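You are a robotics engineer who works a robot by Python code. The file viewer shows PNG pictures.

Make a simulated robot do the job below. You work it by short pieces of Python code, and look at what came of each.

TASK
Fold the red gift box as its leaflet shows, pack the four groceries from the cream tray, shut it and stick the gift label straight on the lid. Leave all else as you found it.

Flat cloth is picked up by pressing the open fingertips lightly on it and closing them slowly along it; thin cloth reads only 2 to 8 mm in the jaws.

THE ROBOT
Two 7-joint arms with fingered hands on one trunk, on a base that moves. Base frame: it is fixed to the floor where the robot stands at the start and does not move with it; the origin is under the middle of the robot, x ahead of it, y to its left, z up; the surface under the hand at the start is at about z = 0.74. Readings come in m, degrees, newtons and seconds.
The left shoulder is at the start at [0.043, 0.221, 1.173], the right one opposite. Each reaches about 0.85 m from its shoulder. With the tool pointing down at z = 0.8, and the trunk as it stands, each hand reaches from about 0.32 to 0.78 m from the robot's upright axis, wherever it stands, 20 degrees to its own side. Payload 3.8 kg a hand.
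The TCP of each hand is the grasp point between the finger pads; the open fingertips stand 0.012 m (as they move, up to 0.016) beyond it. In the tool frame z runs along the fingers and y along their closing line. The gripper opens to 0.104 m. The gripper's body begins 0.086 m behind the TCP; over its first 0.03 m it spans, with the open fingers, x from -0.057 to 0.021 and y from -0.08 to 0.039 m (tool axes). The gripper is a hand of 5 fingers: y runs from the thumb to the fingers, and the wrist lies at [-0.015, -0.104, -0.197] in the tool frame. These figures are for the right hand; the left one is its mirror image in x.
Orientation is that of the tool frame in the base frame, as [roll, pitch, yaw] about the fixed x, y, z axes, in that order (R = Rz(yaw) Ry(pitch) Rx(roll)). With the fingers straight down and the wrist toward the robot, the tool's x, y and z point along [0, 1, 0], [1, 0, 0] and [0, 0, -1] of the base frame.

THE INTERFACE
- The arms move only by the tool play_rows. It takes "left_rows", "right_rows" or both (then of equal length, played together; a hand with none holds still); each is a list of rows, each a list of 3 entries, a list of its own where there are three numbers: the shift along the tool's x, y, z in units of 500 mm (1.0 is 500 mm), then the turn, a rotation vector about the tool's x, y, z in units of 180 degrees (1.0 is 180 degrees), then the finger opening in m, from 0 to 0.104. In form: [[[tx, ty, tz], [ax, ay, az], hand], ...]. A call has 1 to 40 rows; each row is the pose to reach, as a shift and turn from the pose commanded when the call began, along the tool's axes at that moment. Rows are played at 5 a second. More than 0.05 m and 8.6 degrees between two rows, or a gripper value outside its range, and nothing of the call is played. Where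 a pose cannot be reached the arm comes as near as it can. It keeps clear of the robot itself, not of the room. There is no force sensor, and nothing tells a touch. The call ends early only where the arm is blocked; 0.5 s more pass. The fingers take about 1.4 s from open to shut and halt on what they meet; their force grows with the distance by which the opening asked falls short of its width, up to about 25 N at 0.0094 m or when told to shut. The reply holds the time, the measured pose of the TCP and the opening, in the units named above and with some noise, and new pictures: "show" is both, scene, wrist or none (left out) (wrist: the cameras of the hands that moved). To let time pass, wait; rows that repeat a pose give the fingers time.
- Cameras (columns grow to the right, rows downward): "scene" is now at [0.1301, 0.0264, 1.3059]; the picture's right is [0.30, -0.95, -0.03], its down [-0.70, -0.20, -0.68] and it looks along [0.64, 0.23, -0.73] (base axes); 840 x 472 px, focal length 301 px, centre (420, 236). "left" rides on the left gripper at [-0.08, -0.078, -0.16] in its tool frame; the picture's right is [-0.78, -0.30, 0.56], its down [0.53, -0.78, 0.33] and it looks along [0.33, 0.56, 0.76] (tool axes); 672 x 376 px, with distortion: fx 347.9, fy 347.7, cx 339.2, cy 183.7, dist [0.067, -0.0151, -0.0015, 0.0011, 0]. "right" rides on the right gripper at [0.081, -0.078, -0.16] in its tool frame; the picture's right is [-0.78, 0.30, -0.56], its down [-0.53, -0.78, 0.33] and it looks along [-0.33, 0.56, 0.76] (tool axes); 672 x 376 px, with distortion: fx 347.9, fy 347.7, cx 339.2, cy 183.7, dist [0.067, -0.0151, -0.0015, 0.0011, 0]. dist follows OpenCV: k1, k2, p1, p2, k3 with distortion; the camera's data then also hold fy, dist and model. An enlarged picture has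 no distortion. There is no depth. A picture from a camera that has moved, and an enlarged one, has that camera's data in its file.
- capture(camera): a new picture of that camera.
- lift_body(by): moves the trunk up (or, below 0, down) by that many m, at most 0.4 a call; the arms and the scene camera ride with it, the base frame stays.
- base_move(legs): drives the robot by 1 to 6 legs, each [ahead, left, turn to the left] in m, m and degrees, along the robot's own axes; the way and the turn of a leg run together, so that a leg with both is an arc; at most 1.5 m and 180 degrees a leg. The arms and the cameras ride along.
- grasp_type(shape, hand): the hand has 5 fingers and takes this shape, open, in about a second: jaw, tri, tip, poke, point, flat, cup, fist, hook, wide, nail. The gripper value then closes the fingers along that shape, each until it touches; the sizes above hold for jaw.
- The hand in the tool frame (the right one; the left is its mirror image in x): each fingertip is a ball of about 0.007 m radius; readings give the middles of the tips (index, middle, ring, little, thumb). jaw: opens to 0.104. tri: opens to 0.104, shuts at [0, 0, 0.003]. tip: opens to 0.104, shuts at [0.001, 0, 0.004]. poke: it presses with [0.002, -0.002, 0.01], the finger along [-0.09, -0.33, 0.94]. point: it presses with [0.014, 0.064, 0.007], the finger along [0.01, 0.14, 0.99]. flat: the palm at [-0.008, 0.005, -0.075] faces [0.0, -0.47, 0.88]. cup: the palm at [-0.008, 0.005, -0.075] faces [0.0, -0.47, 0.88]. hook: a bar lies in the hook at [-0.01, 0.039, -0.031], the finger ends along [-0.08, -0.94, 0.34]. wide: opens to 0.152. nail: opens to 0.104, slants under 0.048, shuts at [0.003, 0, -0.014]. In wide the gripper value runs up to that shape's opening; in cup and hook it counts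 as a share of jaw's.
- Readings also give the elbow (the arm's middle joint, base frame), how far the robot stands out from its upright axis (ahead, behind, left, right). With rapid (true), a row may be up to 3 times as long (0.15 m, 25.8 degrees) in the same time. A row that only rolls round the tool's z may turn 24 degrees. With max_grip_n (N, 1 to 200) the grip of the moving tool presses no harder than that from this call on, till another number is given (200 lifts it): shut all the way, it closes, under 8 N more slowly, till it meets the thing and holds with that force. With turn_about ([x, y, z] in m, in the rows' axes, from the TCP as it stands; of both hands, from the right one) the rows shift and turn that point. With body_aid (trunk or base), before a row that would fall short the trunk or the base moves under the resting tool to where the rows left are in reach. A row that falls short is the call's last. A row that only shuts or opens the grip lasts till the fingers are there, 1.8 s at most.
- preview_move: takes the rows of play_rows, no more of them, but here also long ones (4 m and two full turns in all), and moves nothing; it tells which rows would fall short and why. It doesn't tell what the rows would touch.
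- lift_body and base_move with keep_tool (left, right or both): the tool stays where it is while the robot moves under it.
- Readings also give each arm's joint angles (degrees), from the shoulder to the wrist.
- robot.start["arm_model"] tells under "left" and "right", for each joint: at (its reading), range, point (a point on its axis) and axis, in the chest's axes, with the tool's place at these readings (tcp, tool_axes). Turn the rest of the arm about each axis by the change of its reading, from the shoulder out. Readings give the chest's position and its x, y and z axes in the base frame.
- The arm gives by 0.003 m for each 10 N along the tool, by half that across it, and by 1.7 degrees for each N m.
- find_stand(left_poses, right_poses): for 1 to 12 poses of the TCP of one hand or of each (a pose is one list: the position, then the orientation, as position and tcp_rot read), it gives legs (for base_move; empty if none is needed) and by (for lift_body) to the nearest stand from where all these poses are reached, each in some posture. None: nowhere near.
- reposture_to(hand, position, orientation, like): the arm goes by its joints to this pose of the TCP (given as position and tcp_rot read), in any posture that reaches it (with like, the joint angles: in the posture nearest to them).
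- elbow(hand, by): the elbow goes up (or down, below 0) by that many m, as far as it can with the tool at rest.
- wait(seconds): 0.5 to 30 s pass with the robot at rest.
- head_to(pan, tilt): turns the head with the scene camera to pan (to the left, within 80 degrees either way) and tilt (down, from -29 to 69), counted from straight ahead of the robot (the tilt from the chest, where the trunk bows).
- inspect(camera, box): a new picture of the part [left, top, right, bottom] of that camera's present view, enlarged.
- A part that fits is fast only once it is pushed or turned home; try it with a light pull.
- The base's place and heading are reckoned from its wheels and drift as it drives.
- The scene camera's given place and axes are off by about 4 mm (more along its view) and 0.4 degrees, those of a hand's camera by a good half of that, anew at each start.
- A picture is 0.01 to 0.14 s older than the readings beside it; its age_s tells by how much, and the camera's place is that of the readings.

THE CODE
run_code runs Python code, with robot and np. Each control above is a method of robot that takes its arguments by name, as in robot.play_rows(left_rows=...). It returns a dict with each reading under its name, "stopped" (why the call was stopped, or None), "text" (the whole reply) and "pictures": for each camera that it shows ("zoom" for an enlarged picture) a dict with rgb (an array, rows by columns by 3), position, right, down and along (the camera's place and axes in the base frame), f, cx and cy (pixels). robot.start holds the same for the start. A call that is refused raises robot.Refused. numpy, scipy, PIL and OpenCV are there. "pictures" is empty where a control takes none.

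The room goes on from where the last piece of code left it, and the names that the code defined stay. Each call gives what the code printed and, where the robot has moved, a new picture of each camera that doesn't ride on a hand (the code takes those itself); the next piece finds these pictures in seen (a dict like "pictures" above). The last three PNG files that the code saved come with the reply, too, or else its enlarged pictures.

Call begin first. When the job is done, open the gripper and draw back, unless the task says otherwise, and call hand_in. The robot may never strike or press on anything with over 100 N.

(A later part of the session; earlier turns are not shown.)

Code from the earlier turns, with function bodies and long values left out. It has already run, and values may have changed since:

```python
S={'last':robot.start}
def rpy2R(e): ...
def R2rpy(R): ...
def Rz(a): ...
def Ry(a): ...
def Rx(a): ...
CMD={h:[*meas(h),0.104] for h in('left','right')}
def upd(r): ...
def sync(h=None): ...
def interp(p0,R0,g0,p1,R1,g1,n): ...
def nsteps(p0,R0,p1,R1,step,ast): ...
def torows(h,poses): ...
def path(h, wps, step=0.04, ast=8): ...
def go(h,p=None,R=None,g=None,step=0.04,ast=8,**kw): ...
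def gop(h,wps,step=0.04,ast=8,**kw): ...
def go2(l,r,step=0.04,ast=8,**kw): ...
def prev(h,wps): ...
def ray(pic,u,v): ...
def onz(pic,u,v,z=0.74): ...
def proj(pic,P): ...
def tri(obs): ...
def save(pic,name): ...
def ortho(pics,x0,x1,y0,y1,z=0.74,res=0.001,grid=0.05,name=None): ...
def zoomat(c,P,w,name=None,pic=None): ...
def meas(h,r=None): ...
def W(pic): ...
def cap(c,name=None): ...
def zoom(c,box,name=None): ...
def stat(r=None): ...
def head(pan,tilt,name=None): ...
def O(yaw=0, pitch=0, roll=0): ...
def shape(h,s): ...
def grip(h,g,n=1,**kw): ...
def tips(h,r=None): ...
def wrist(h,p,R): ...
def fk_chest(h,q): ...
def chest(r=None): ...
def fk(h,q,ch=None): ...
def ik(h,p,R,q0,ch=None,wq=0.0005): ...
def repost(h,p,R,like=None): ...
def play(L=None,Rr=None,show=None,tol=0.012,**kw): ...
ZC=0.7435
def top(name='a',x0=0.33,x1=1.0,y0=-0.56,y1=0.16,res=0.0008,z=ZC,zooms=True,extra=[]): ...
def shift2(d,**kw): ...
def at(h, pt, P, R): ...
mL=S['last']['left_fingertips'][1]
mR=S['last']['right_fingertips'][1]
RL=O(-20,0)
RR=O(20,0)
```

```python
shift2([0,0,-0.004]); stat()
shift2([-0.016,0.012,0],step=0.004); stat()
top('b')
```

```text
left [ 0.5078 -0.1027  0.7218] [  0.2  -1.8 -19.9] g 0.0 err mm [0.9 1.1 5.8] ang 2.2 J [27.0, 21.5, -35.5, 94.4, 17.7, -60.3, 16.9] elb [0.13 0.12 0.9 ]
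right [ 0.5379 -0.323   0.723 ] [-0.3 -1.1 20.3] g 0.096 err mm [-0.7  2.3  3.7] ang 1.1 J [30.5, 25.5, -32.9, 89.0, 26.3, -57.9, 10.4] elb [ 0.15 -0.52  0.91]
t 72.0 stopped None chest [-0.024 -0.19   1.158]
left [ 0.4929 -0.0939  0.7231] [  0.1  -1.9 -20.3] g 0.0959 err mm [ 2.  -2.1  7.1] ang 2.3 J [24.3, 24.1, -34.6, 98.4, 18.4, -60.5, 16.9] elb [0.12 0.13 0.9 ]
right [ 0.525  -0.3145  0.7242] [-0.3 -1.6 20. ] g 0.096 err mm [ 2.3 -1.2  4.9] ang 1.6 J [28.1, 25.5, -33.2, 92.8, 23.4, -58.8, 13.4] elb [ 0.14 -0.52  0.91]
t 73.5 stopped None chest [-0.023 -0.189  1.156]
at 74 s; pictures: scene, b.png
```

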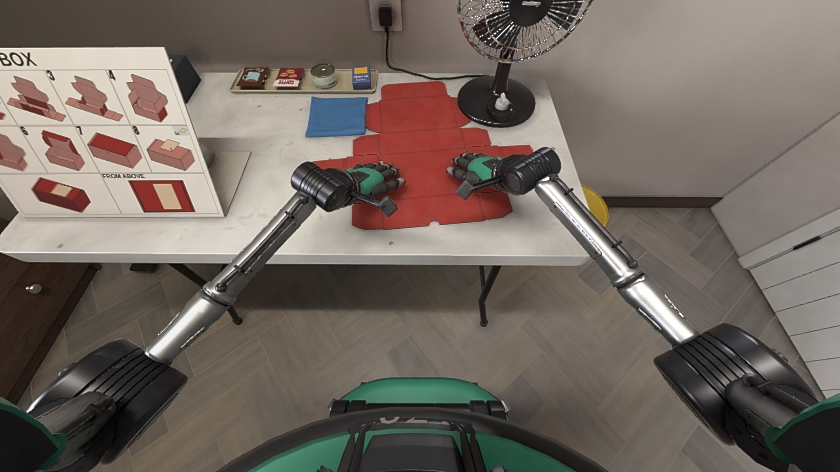

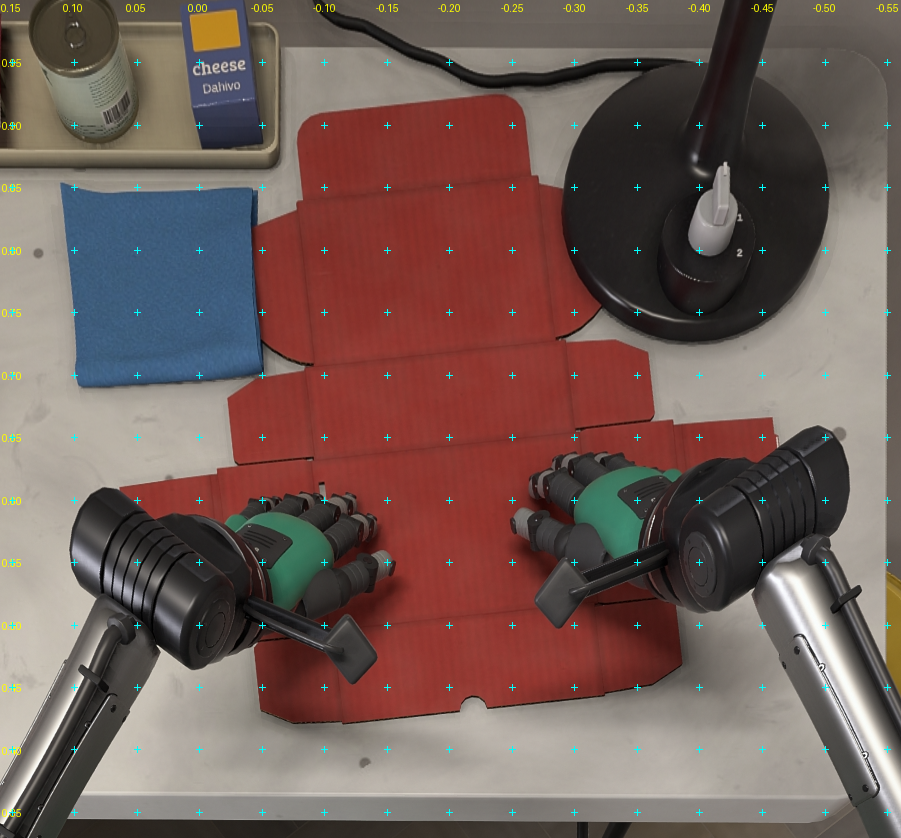

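```python
shift2([-0.027,0.013,0],step=0.004); stat()
top('b')
```

```text
left [ 0.4678 -0.08    0.7231] [  0.4  -2.2 -20.2] g 0.0959 err mm [ 4.  -1.2  7.1] ang 2.6 J [19.1, 27.9, -33.2, 104.9, 17.9, -60.6, 18.4] elb [0.09 0.16 0.9 ]
right [ 0.4983 -0.2993  0.7248] [-0.3 -1.7 20. ] g 0.096 err mm [2.7 1.  5.5] ang 1.7 J [24.4, 26.0, -33.7, 98.6, 20.2, -60.4, 16.6] elb [ 0.12 -0.52  0.9 ]
t 75.7 stopped None chest [-0.022 -0.189  1.156]
at 76 s; pictures: scene, b.png
```

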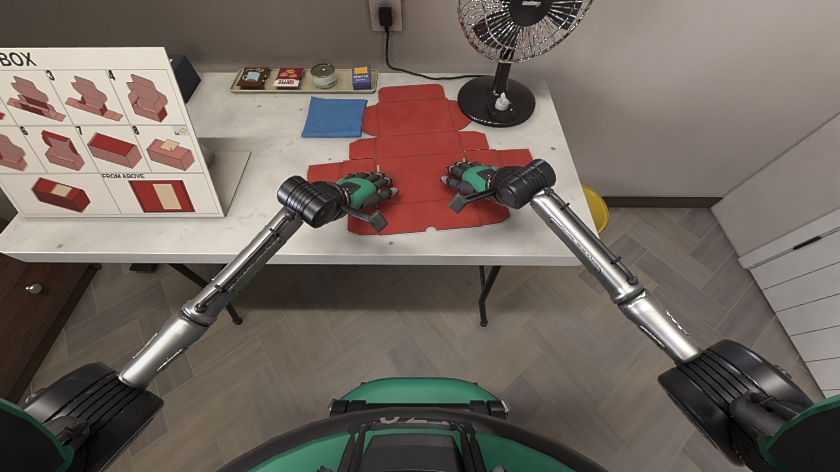

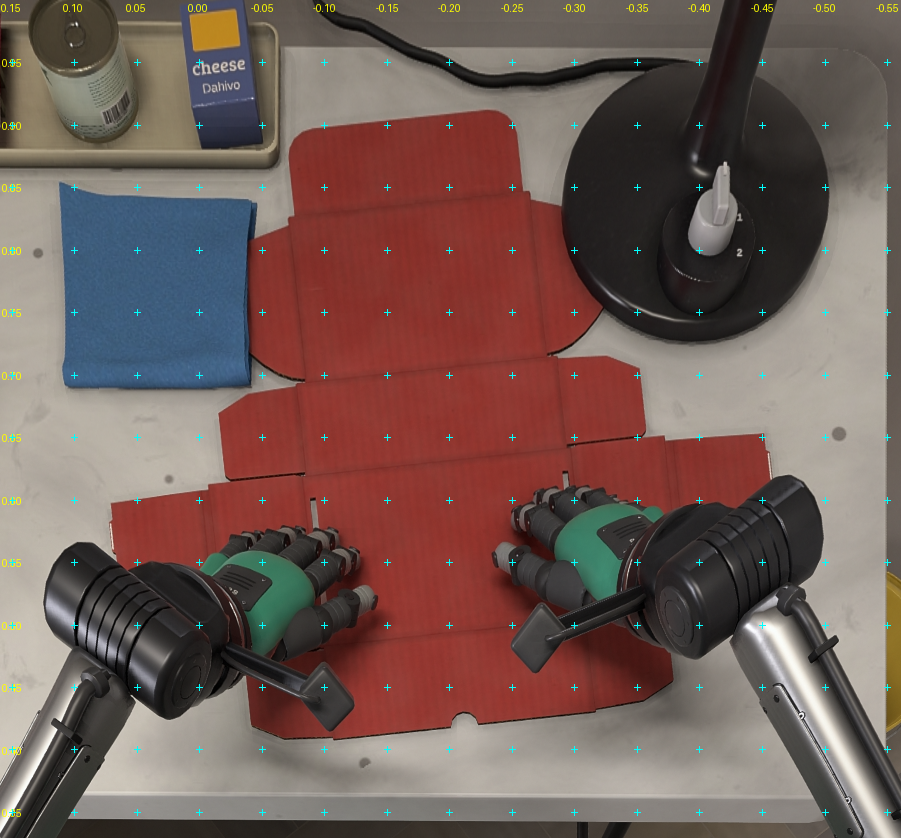

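```python
shift2([0,0,0.06]); shape('left','poke'); shape('right','poke'); CMD['left'][2]=CMD['right'][2]=0.0; sync()
RL=O(-10,0); RR=O(10,0)
def tip(h,i=0): return np.array(S['last'][h+'_fingertips'][i])
r=go2((at('left',tip('left'),[0.618,0.035,0.775],RL),RL),(at('right',tip('right'),[0.666,-0.41,0.775],RR),RR)); upd(robot.wait(seconds=0.5)); stat(); sync()
print(tips('left')[0],tips('right')[0])
r=go2((at('left',tip('left'),[0.618,0.035,0.7465],RL),RL),(at('right',tip('right'),[0.666,-0.41,0.7465],RR),RR),step=0.008); stat()
print(tips('left')[0],tips('right')[0])
shift2([-0.045,0.003,0],step=0.004); stat();print(tips('left')[0],tips('right')[0])
top('b')
```

```text
poke 0.0001 [[-0.0027, 0.0038, 0.0033], [0.0102, -0.0027, -0.0414], [0.0255, -0.0066, -0.0504], [0.0392, -0.0078, -0.0568], [-0.0117, 0.0004, -0.0355]]
poke 0.0 [[0.0016, 0.0051, 0.0044], [-0.0092, -0.0033, -0.0451], [-0.024, -0.0066, -0.0489], [-0.038, -0.0077, -0.0546], [0.0115, 0.0009, -0.0369]]
left [0.6171 0.0399 0.7744] [-0.1 -0.1 -9.9] g 0.0001 err mm [-2.8  2.  -2.1] ang 0.2 J [43.2, 24.6, -25.6, 73.9, 30.8, -61.9, 5.8] elb [0.2  0.14 0.95]
right [ 0.6598 -0.4114  0.7805] [-0.1 -0.  10.1] g 0.0 err mm [-1.4  1.   1.1] ang 0.1 J [52.4, 20.1, -28.0, 59.5, 31.8, -58.5, 2.5] elb [ 0.23 -0.5   0.97]
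t 80.9 stopped None chest [-0.021 -0.19   1.156]
[0.6177 0.0368 0.7715] [ 0.6584 -0.4083  0.7777]
left [0.621  0.0366 0.7511] [ -0.1  -0.1 -10. ] g 0.0001 err mm [ 3.5 -1.6  1.7] ang 0.1 J [42.7, 23.3, -26.2, 70.3, 30.3, -58.4, 5.0] elb [0.2  0.14 0.94]
right [ 0.6686 -0.4143  0.7509] [ 0.  -0.1 10.1] g 0.0 err mm [ 1.1 -1.2  1.6] ang 0.1 J [53.8, 17.7, -28.3, 51.0, 32.3, -52.8, -0.8] elb [ 0.24 -0.49  0.97]
t 82.2 stopped None chest [-0.021 -0.19   1.156]
[0.6207 0.0334 0.7484] [ 0.6671 -0.4112  0.7481]
left [0.5747 0.0407 0.7505] [-0.1 -0.1 -9.9] g 0.0001 err mm [ 2.2 -0.4  1.1] ang 0.2 J [33.6, 28.4, -24.3, 84.4, 29.5, -61.3, 9.3] elb [0.16 0.16 0.92]
right [ 0.623  -0.4106  0.7499] [-0. -0. 10.] g 0.0 err mm [ 0.5 -0.5  0.6] ang 0.0 J [43.5, 23.3, -27.3, 69.3, 30.2, -57.9, 5.9] elb [ 0.2  -0.51  0.94]
t 85.1 stopped None chest [-0.021 -0.19   1.156]
[0.5729 0.0385 0.7471] [ 0.6199 -0.4084  0.7473]
at 85 s; pictures: scene, b.png
```

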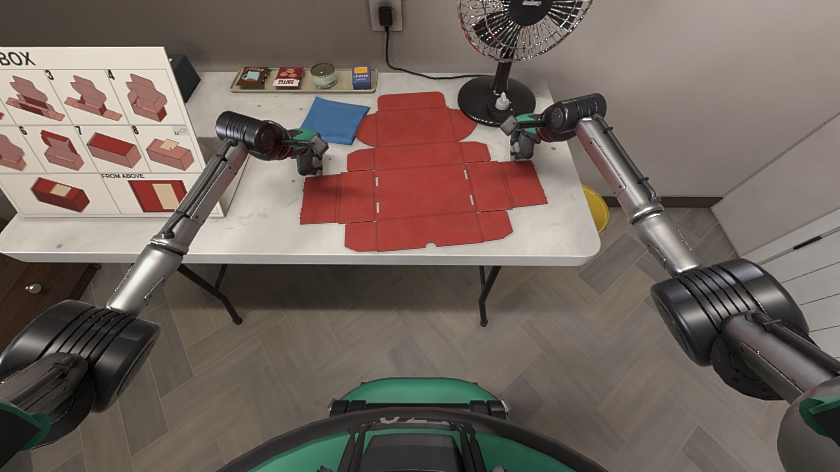

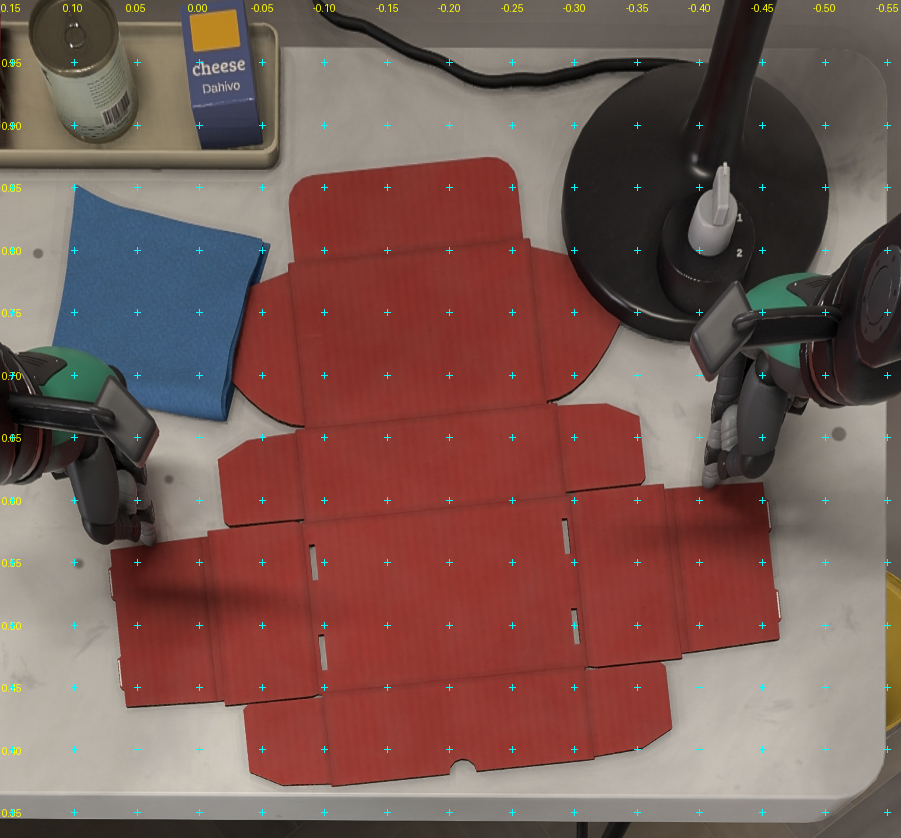

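```python
go('left',CMD['left'][0]+[0,0,0.06]); shape('left','flat'); sync('left')
RL=O(-18,0); mL=tip('left',1)
go('left',at('left',mL,[0.775,0.04,0.775],RL),RL); upd(robot.wait(seconds=0.5)); stat(); sync('left')
for z in [0.758,0.754,0.750,0.746]:
    r=go('left',at('left',mL,[0.775,0.04,z],RL))
    print(z,round(float(meas('left')[0][2]-CMD['left'][0][2]),4),np.round(tips('left')[:,2],4))
cap('left','a')
RL=O(-6,0)
go('left',at('left',mL,[0.79,0.05,0.746],RL),RL,step=0.003,ast=1.5); stat()
top('b'); cap('left','c')
```

```text
flat 0.0001 [[-0.0092, 0.0908, -0.0196], [0.0093, 0.099, -0.013], [0.032, 0.0888, -0.0162], [0.0561, 0.067, -0.0271], [-0.0437, 0.0552, -0.0465]]
left [0.6786 0.0625 0.7621] [  0.2   0.1 -17.7] g 0.0959 err mm [0.6 0.8 0.1] ang 0.4 J [59.5, 17.4, -25.9, 41.0, 41.9, -52.5, -19.2] elb [0.26 0.11 1.  ]
right [ 0.624  -0.4116  0.7504] [ 0.  -0.1 10. ] g 0.0 err mm [ 1.5 -1.5  1.1] ang 0.1 J [43.5, 23.3, -27.3, 69.2, 30.2, -57.9, 5.8] elb [ 0.2  -0.51  0.94]
t 88.9 stopped None chest [-0.021 -0.19   1.156]
0.758 -0.0012 [0.7682 0.7624 0.7681 0.7801 0.7903]
0.754 0.0007 [0.7661 0.7603 0.766  0.778  0.7882]
0.75 -0.0016 [0.7598 0.754  0.7597 0.7717 0.7819]
0.746 0.0001 [0.7575 0.7517 0.7574 0.7694 0.7796]
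left [0.69   0.0504 0.7327] [-0.2  0.  -6.6] g 0.0959 err mm [-0.5 -0.7 -0.3] ang 0.6 J [61.9, 12.2, -27.8, 31.6, 32.6, -44.8, -4.9] elb [0.27 0.08 1.  ]
right [ 0.6237 -0.4102  0.7508] [ 0.1 -0.1 10.1] g 0.0 err mm [ 1.3 -0.1  1.5] ang 0.2 J [43.5, 23.3, -27.2, 69.4, 30.3, -58.0, 5.9] elb [ 0.2  -0.51  0.94]
t 93.4 stopped None chest [-0.022 -0.188  1.156]
at 93 s; pictures: scene, a.png, b.png, c.png
```

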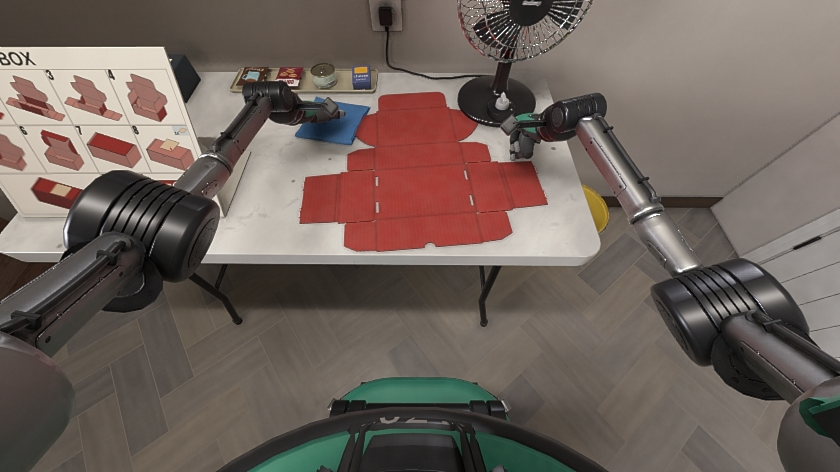

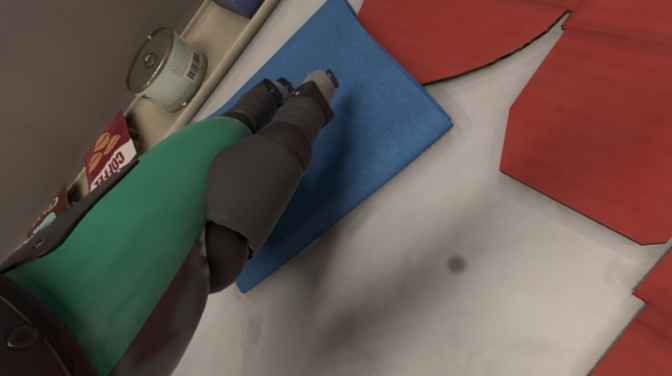

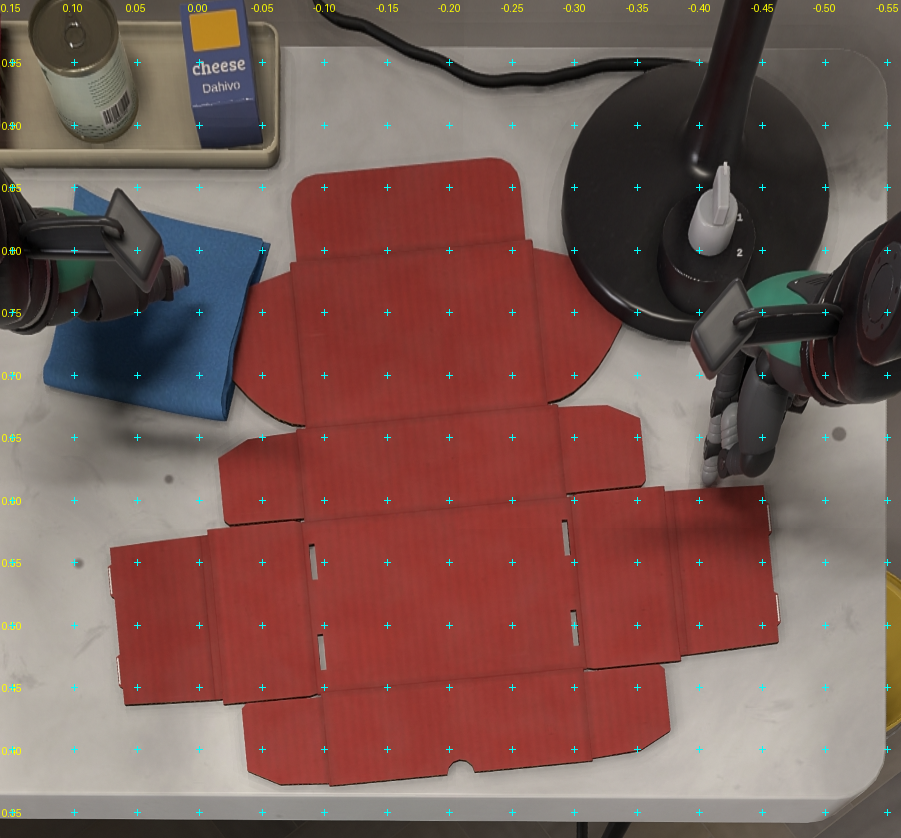

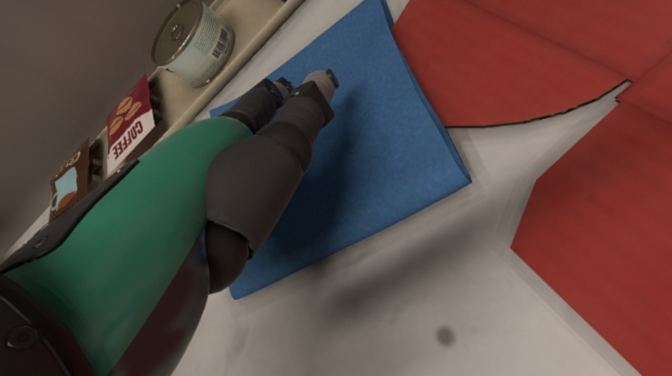

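```python
sync('left'); mL=tip('left',1); RL=O(-15,0)
go('left',at('left',mL,[0.775,0.035,0.758],RL),RL)
for z in [0.750,0.747,0.744,0.741]:
    r=go('left',at('left',mL,[0.775,0.035,z],RL))
    print(z,round(float(meas('left')[0][2]-CMD['left'][0][2]),4),np.round(tips('left')[:,2],4))
RL=O(-3,0)
go('left',at('left',mL,[0.788,0.048,0.741],RL),RL,step=0.003,ast=1.5); stat()
top('b'); cap('left','c')
```

```text
0.75 0.0 [0.7555 0.7496 0.7553 0.7672 0.7777]
0.747 0.0016 [0.7544 0.7496 0.7543 0.7663 0.7764]
0.744 0.0024 [0.753  0.7494 0.7529 0.7647 0.7747]
0.741 0.0029 [0.7514 0.7483 0.7512 0.7628 0.7727]
left [0.6839 0.0421 0.7262] [ 0.5 -1.4 -3.1] g 0.0959 err mm [ 2.3 -2.   4. ] ang 1.5 J [57.3, 13.0, -28.3, 38.9, 26.2, -45.2, 4.8] elb [0.25 0.08 0.98]
right [ 0.6236 -0.4123  0.7496] [ 0.1 -0.2 10. ] g 0.0 err mm [ 1.1 -2.2  0.3] ang 0.2 J [43.5, 23.2, -27.3, 69.2, 30.2, -57.8, 5.8] elb [ 0.2  -0.51  0.94]
t 99.5 stopped None chest [-0.022 -0.19   1.157]
at 100 s; pictures: scene, b.png, c.png
```

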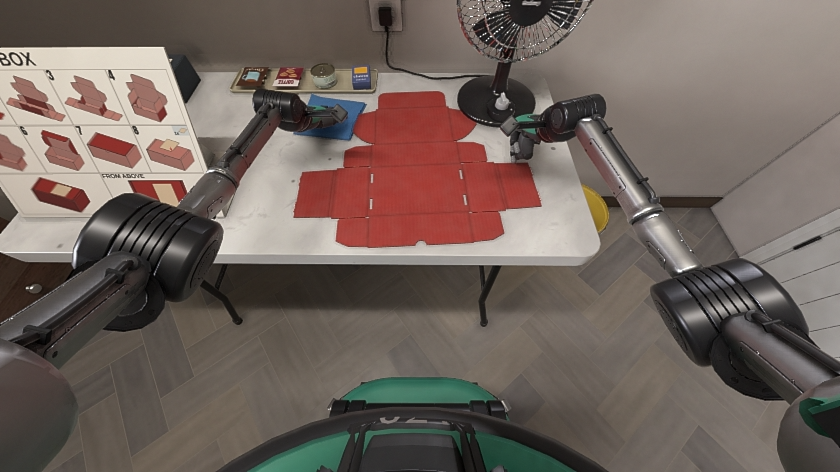

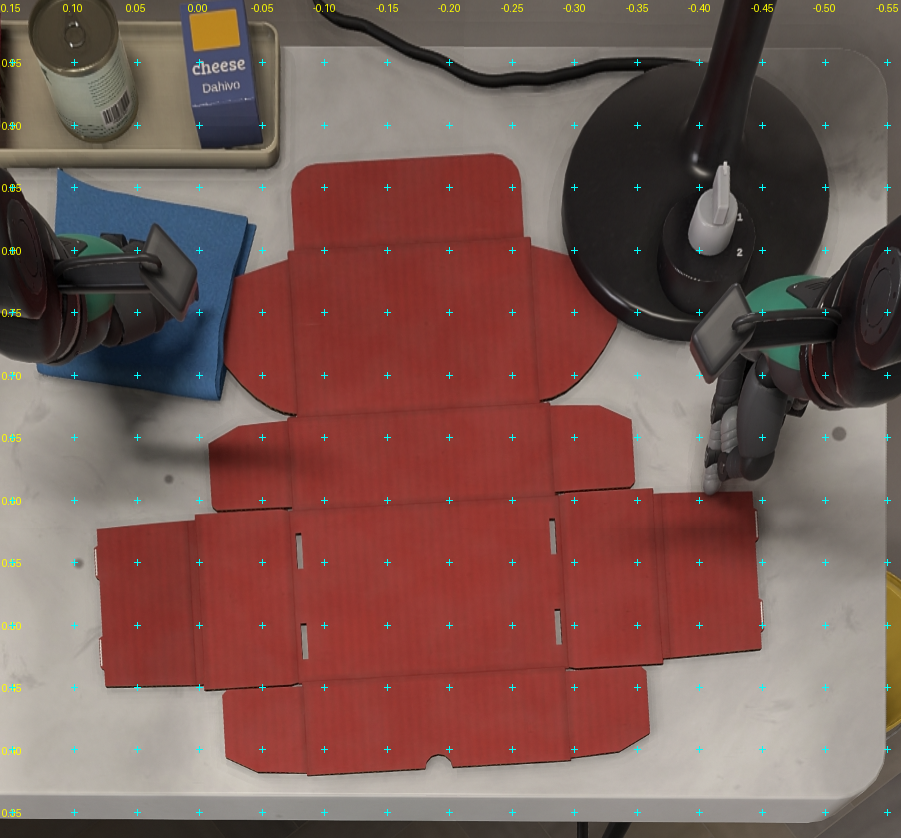

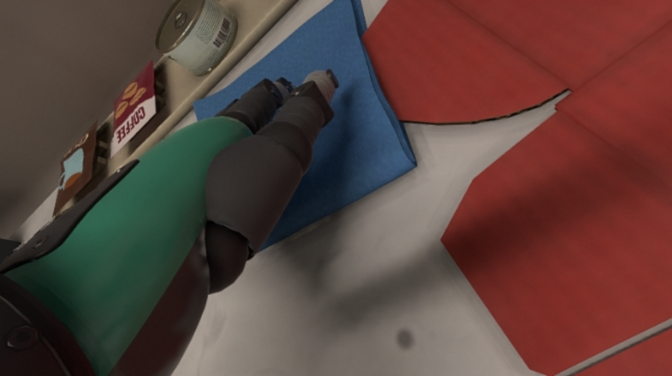

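```python
go2((CMD['left'][0]+[0,0,0.03],),(CMD['right'][0]+[0,0,0.04],)); sync()
RR=O(30,0); RL=O(-12,0)
go2((at('left',mL,[0.78,0.07,0.765],RL),RL),(at('right',tip('right'),[0.58,-0.2,0.775],RR),RR))
go2((at('left',mL,[0.78,0.07,0.741],RL),RL),(at('right',tip('right'),[0.58,-0.2,0.747],RR),RR),step=0.008); stat()
RL=O(-2,0)
go('left',at('left',mL,[0.775,0.092,0.741],RL),RL,step=0.003,ast=1.5); stat()
top('b'); cap('left','c')
```

```text
left [0.6751 0.0823 0.725 ] [  0.   -0.6 -12. ] g 0.0959 err mm [ 0.9 -0.5  2.8] ang 0.6 J [58.2, 16.5, -24.5, 35.4, 39.7, -45.8, -17.1] elb [0.25 0.1  0.99]
right [ 0.5806 -0.2008  0.7545] [ 0.1 -0.  29.7] g 0.0 err mm [-0.4  2.1  3.9] ang 0.3 J [47.2, 11.0, -43.0, 71.7, 28.9, -59.3, 6.8] elb [ 0.22 -0.45  0.94]
t 103.4 stopped None chest [-0.02  -0.19   1.156]
left [0.6696 0.0845 0.7258] [-0.  -1.2 -2.3] g 0.0959 err mm [ 1.  -1.7  3.6] ang 1.2 J [54.0, 18.8, -27.6, 44.4, 30.8, -46.5, 2.5] elb [0.24 0.11 0.98]
right [ 0.5808 -0.202   0.756 ] [ 0.1 -0.  29.7] g 0.0 err mm [-0.2  0.9  5.4] ang 0.3 J [47.2, 11.0, -43.0, 71.6, 29.0, -59.2, 6.7] elb [ 0.22 -0.44  0.94]
t 105.3 stopped None chest [-0.022 -0.191  1.158]
at 105 s; pictures: scene, b.png, c.png
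```

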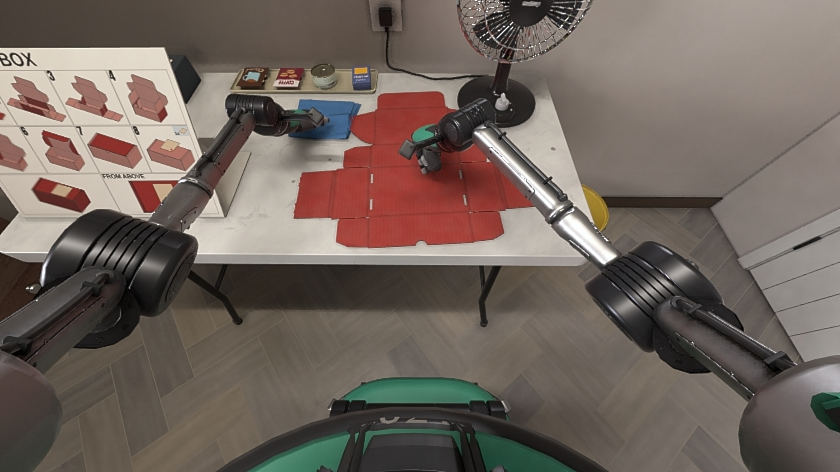

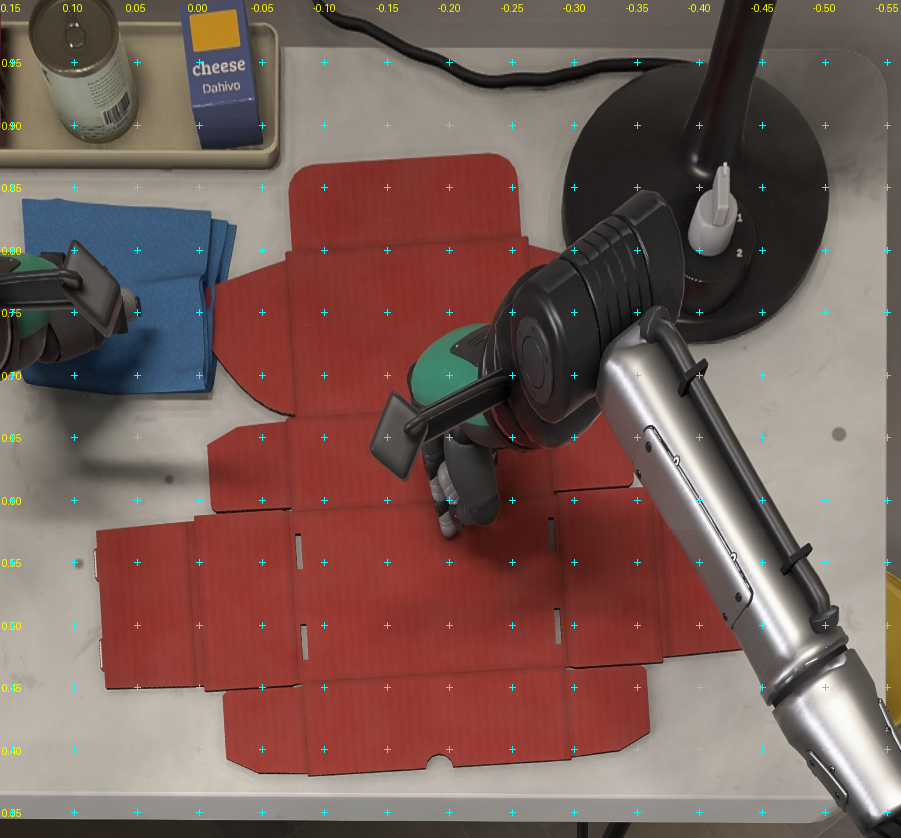

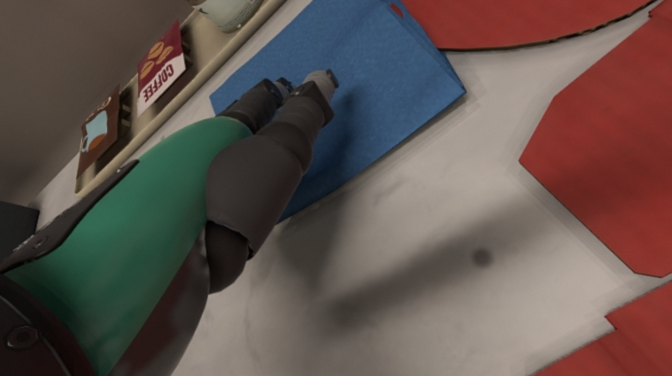

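```python
zoomat('scene',[0.76,-0.02,0.745],90,'a'); zoomat('left',[0.755,-0.015,0.745],250,'b')
```

```text
at 105 s; pictures: a.png, b.png
```

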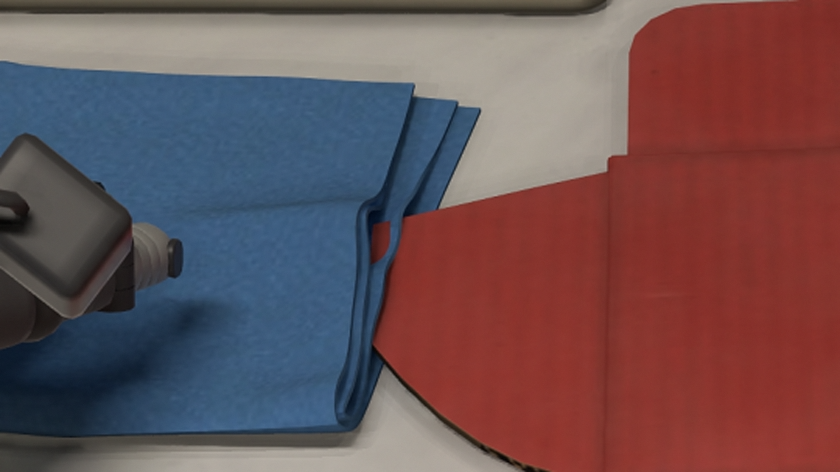

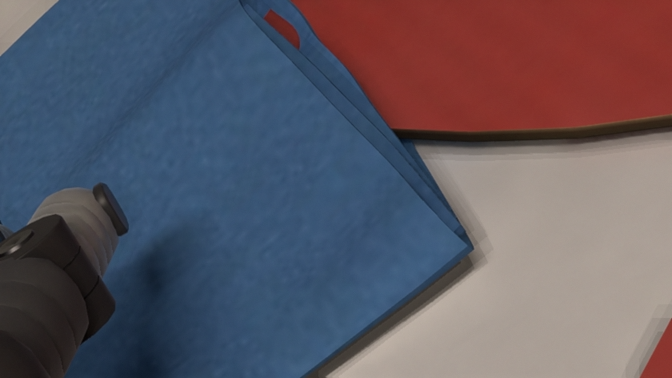

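```python
RL=O(2,0)
go('left',at('left',mL,[0.777,0.118,0.741],RL),RL,step=0.003,ast=1.5); stat()
zoomat('scene',[0.76,0.02,0.745],130,'a'); cap('left','b')
```

```text
left [0.6736 0.1041 0.7264] [ 0.3 -1.1  1.5] g 0.0959 err mm [ 2.3 -0.7  4.2] ang 1.2 J [55.1, 19.0, -27.1, 42.1, 28.6, -46.0, 5.8] elb [0.24 0.12 0.98]
right [ 0.5808 -0.2019  0.7561] [ 0.1 -0.  29.7] g 0.0 err mm [-0.2  1.   5.5] ang 0.3 J [47.2, 11.0, -43.0, 71.7, 29.0, -59.2, 6.8] elb [ 0.22 -0.44  0.94]
t 107.2 stopped None chest [-0.021 -0.191  1.158]
at 107 s; pictures: scene, a.png, b.png
```

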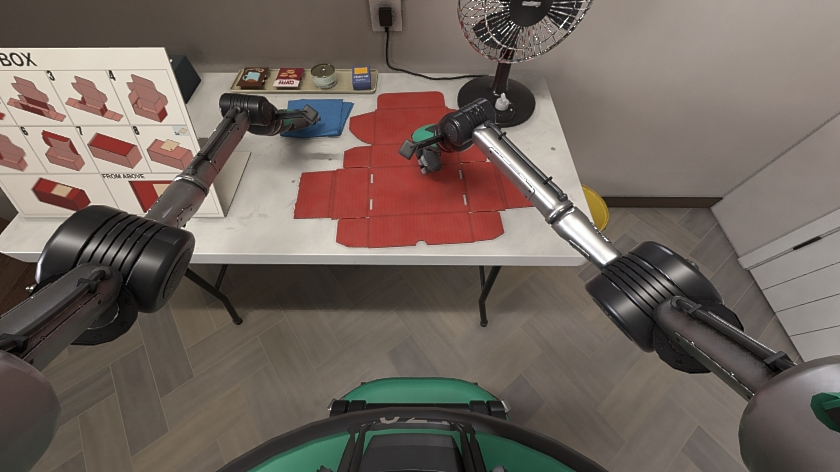

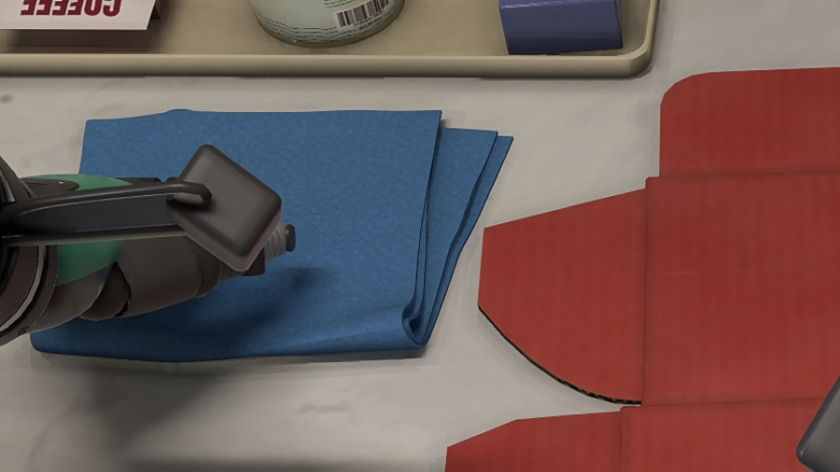

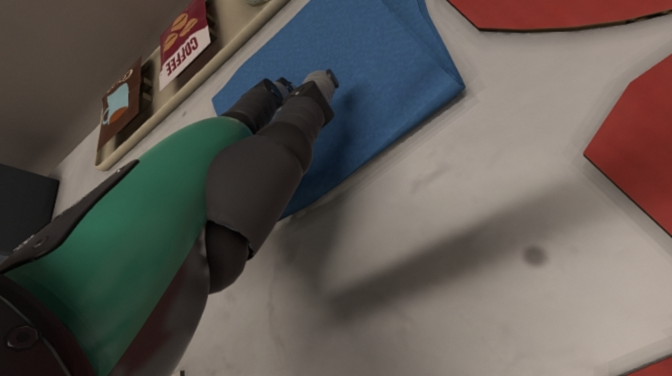

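```python
go2((CMD['left'][0]+[0,0,0.05],),(CMD['right'][0]+[0,0,0.04],)); shape('left','poke'); CMD['left'][2]=0.0; sync()
RL=O(-10,0); RR=O(10,0)
def settle(t=0.5):
    upd(robot.wait(seconds=t))
def T2(pl,pr,Rl=None,Rr=None,il=0,ir=0,**kw):
    Rl=CMD['left'][1] if Rl is None else Rl; Rr=CMD['right'][1] if Rr is None else Rr
    return go2((at('left',TIP['left'],pl,Rl),Rl) if pl is not None else (None,),(at('right',TIP['right'],pr,Rr),Rr) if pr is not None else (None,),**kw)
TIP={'left':tip('left'),'right':tip('right')}
T2([0.598,0.045,0.775],[0.624,-0.41,0.775],RL,RR); settle(); sync(); TIP={'left':tip('left'),'right':tip('right')}
T2([0.598,0.045,0.7468],[0.624,-0.41,0.7468],step=0.008)
T2([0.518,0.042,0.7468],[0.518,-0.413,0.7468],step=0.005); stat();print(tips('left')[0],tips('right')[0])
top('b',x0=0.28,x1=0.95)
```

```text
poke 0.0 [[-0.0028, 0.0058, 0.0049], [0.0083, -0.0046, -0.0452], [0.0248, -0.0057, -0.0511], [0.0384, -0.0088, -0.0561], [-0.0087, 0.001, -0.039]]
left [0.5177 0.0441 0.7519] [-0.1  0.3 -9.6] g 0.0 err mm [0.1 0.2 1.5] ang 0.1 J [24.3, 36.4, -24.2, 98.7, 29.9, -62.7, 16.8] elb [0.11 0.19 0.93]
right [ 0.5184 -0.4166  0.7538] [ 0.  -0.2 10.3] g 0.0 err mm [-0.7 -0.9  3. ] ang 0.1 J [25.6, 39.1, -27.7, 99.2, 30.8, -60.9, 19.7] elb [ 0.11 -0.58  0.94]
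t 117.5 stopped None chest [-0.02  -0.19   1.156]
[0.5175 0.0419 0.7483] [ 0.5181 -0.4145  0.7506]
at 118 s; pictures: scene, b.png
```

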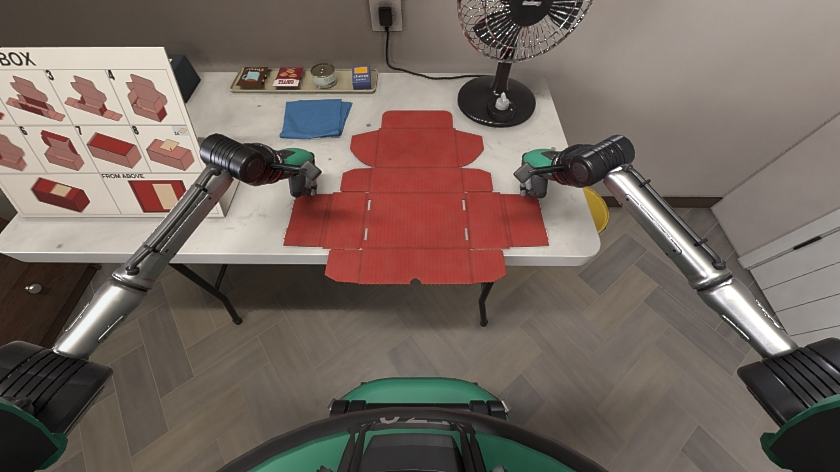

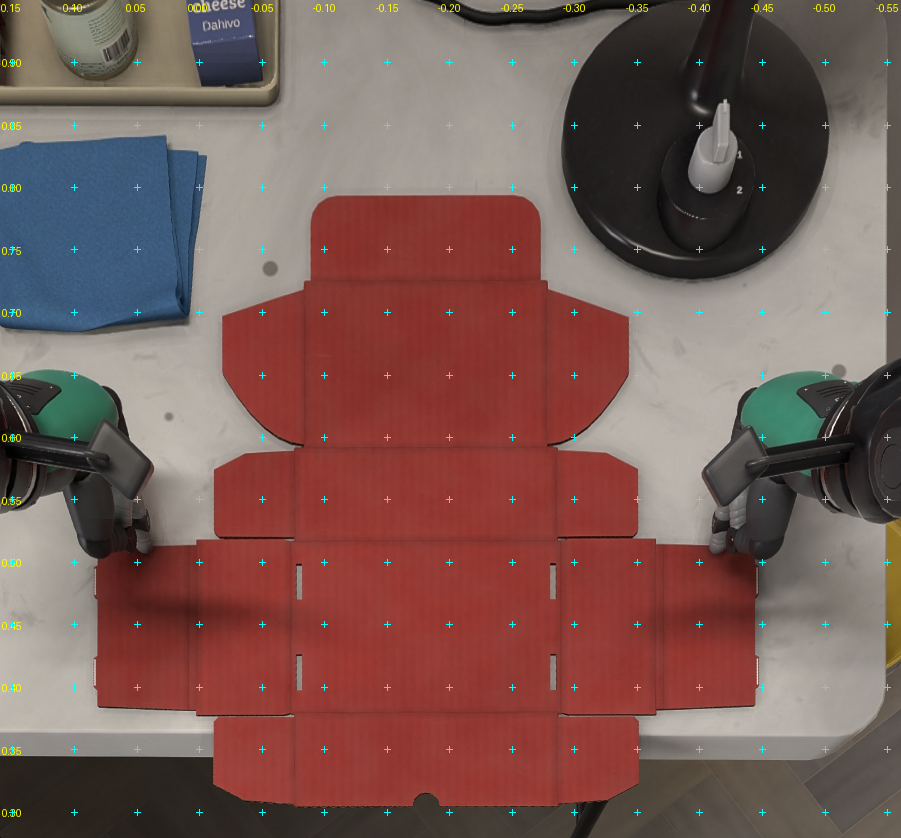

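```python
shift2([0.004,0,0.08])
r=upd(robot.base_move(legs=[[-0.12,0,0]])); sync(); stat(); print(r['robot x, y, heading'])
head(0,48)
top('b',x0=0.28,x1=0.95)
for nm,h,pt,P,R in [('hold','left',TIP['left'],[0.49,-0.13,0.75],O(-70,0)),('under','right',[-0.011,0.104,-0.016],[0.325,-0.21,0.725],O(15,15)),('over','right',[-0.011,0.104,-0.016],[0.425,-0.21,0.79],O(15,0))]:
    q,e,a=ik(h,at(h,pt,P,R),R,S['last'][h+'_joint angles']); print(nm,q.round(),round(e,1),round(a,1),fk(h,q)[2][[3,5]])
```

```text
left [0.4009 0.0422 0.8326] [-0.1  0.2 -9.8] g 0.0 err mm [0. 0. 0.] ang 0.0 J [29.8, 38.3, -21.6, 105.5, 34.3, -74.0, 17.9] elb [0.01 0.2  0.94]
right [ 0.4012 -0.4179  0.8325] [-0.  -0.2 10.2] g 0.0 err mm [0. 0. 0.] ang 0.0 J [31.1, 41.3, -24.8, 105.8, 35.8, -71.9, 20.2] elb [ 0.02 -0.59  0.95]
t 120.3 stopped None chest [-0.139 -0.19   1.158]
[-0.0992, -0.2213, 14.4]
hold [ 61.   3. -25.  37.  54. -69. -65.] 0.0 0.0 [[ 0.149   0.0329  0.997 ]
 [ 0.4699 -0.0255  0.9509]]
under [ -5.  25. -43. 116. -26. -48.  47.] 0.0 0.0 [[-0.1378 -0.5169  0.8805]
 [ 0.0863 -0.2781  0.8461]]
over [ 27.  23. -44. 112.  10. -77.  35.] 0.0 0.0 [[ 0.0104 -0.5065  0.897 ]
 [ 0.2247 -0.2678  0.9712]]
at 121 s; pictures: scene, b.png
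```

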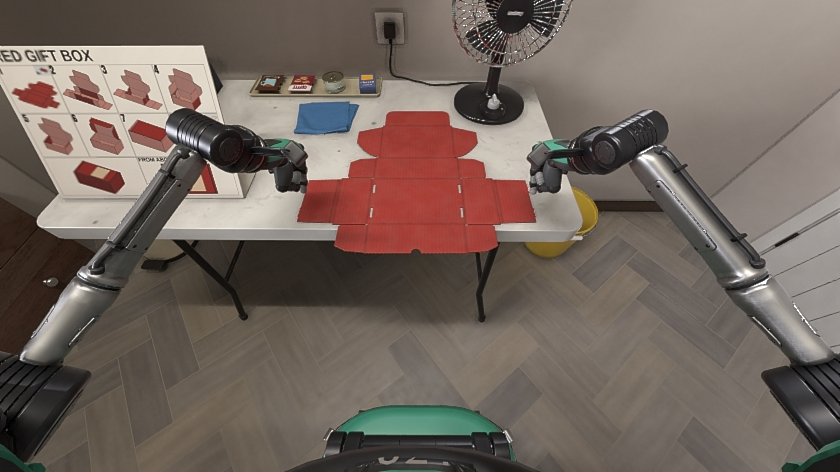

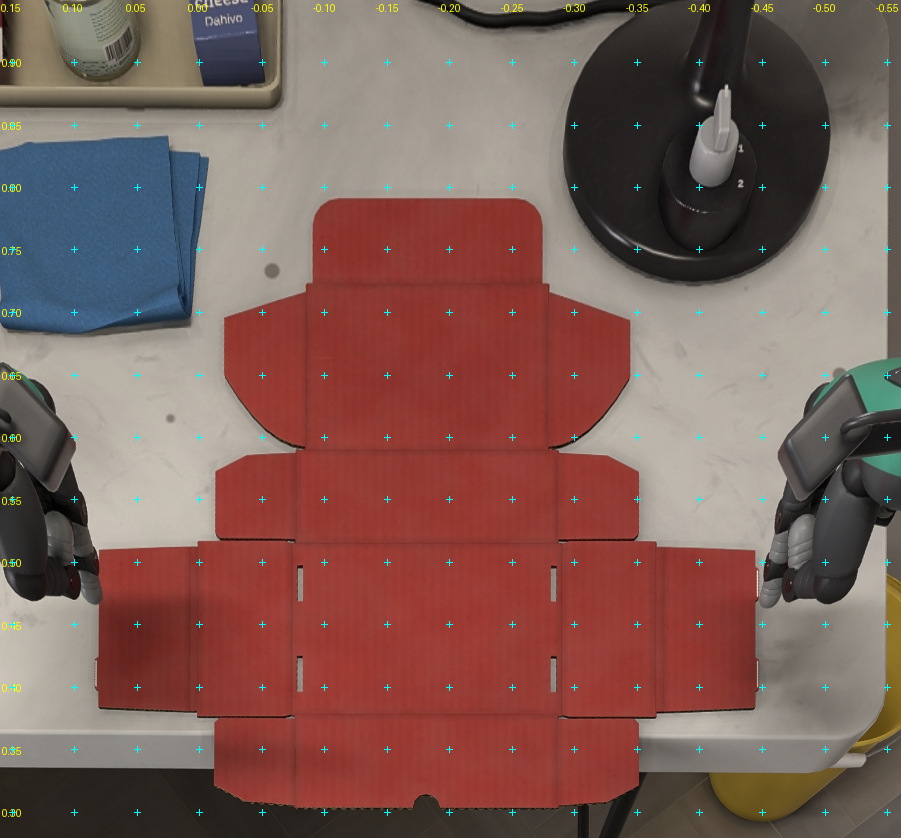

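```python
shape('right','flat'); grip('right',0.1,3); sync()
TIP['right']=tip('right',1); print(TIP)
RL=O(-80,0); RR=O(15,15)
T2([0.445,-0.14,0.80],[0.28,-0.30,0.82],RL,RR); stat()
T2([0.445,-0.14,0.77],[0.275,-0.225,0.715]); settle(); sync(); 
T2([0.445,-0.14,0.7475],[0.32,-0.225,0.715],step=0.008); stat(); print(tips('right'))
cap('right','a'); cap('left','b')
```

```text
flat 0.096 [[0.0098, 0.0932, -0.0208], [-0.011, 0.0999, -0.0141], [-0.0326, 0.0917, -0.0182], [-0.0561, 0.0683, -0.0286], [0.0445, 0.0547, -0.0468]]
{'left': array([-0.0018,  0.0007,  0.0036]), 'right': array([-0.0102,  0.1052, -0.0201])}
left [ 0.4463 -0.1389  0.8039] [ -0.1   0.2 -80.1] g 0.0 err mm [-0.3  0.1  0.3] ang 0.2 J [58.2, 13.8, -39.1, 59.4, 68.2, -76.3, -57.9] elb [0.14 0.08 0.99]
right [ 0.1844 -0.3148  0.7725] [  0.1 -15.2  15. ] g 0.0001 err mm [ 0.1  0.3 -0.9] ang 0.2 J [-22.8, 45.1, -25.3, 142.0, -14.7, -50.2, 45.3] elb [-0.18 -0.61  0.95]
t 125.3 stopped None chest [-0.14  -0.19   1.157]
left [ 0.4477 -0.1396  0.7538] [ -0.2   0.1 -79.9] g 0.0 err mm [ 1.  -0.6  2.7] ang 0.1 J [56.4, 11.3, -39.4, 52.3, 67.8, -71.3, -63.7] elb [0.13 0.07 0.98]
right [ 0.2245 -0.2418  0.6685] [  0.1 -15.   15. ] g 0.0001 err mm [ 0.3 -1.7  0.1] ang 0.1 J [-9.6, 24.5, -37.8, 114.9, -25.6, -42.6, 43.8] elb [-0.16 -0.52  0.88]
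t 128.6 stopped None chest [-0.14  -0.19   1.157]
[[ 0.3046 -0.2075  0.7169]
 [ 0.3203 -0.2268  0.7151]
 [ 0.3181 -0.2491  0.717 ]
 [ 0.2997 -0.2782  0.7219]
 [ 0.2553 -0.1923  0.728 ]]
at 129 s; pictures: scene, a.png, b.png
```

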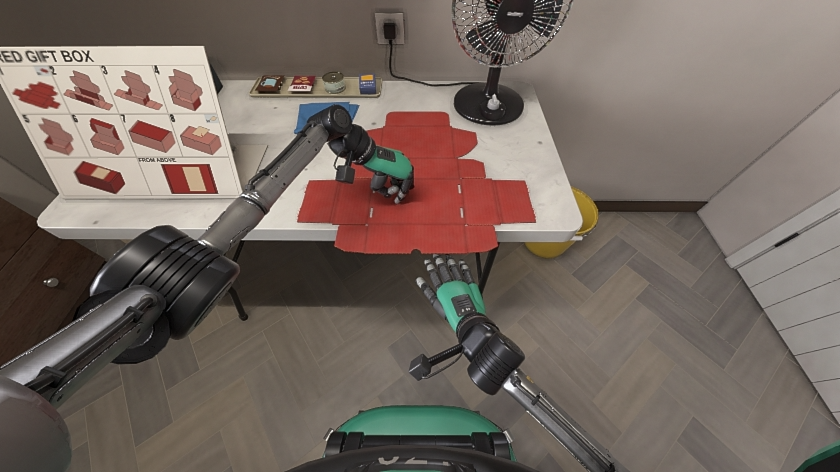

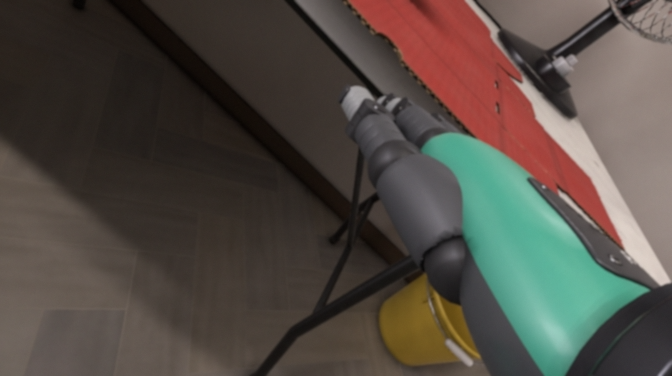

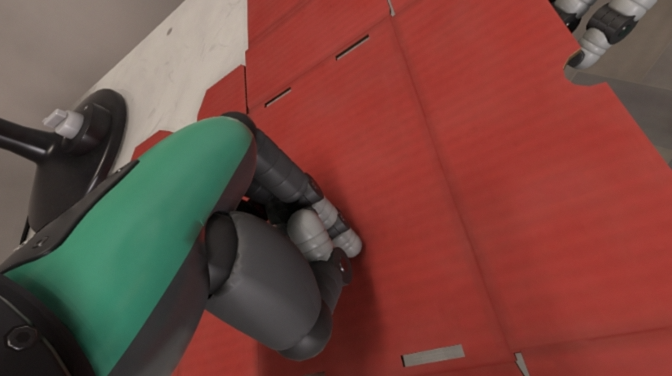

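```python
def arcF(th,r=0.057,off=0.010,hx=0.379,y=-0.225):
    t=np.radians(th); d=np.array([-np.cos(t),0,np.sin(t)]); n=np.array([-np.sin(t),0,-np.cos(t)])
    return np.array([hx,y,ZC])+r*d+off*n
def tpath(h,pts,R=None,step=0.006,ast=4,**kw):
    W_=[]
    for P in pts:
        if isinstance(P,tuple): P,R=P
        R_=CMD[h][1] if R is None else R
        W_.append((at(h,TIP[h],P,R_),R_))
    return gop(h,W_,step=step,ast=ast,**kw)
tpath('right',[arcF(t) for t in range(-10,71,5)]); stat(); print(tips('right')[1],arcF(70))
cap('left','a'); zoomat('scene',[0.4,-0.18,0.78],260,'b')
```

```text
left [ 0.4492 -0.1399  0.7557] [  0.2   0.1 -79.8] g 0.0 err mm [ 2.5 -0.9  4.6] ang 0.5 J [56.6, 11.3, -39.3, 52.3, 67.8, -71.4, -63.6] elb [0.13 0.07 0.98]
right [ 0.2534 -0.2426  0.7451] [  0.2 -14.6  14.7] g 0.0001 err mm [-0.9 -2.4 -1.9] ang 0.5 J [-2.7, 26.0, -37.0, 125.2, -14.3, -56.2, 36.5] elb [-0.12 -0.52  0.88]
t 132.7 stopped None chest [-0.14  -0.19   1.157]
[ 0.3499 -0.2288  0.7903] [ 0.3501 -0.225   0.7936]
at 133 s; pictures: scene, a.png, b.png
```

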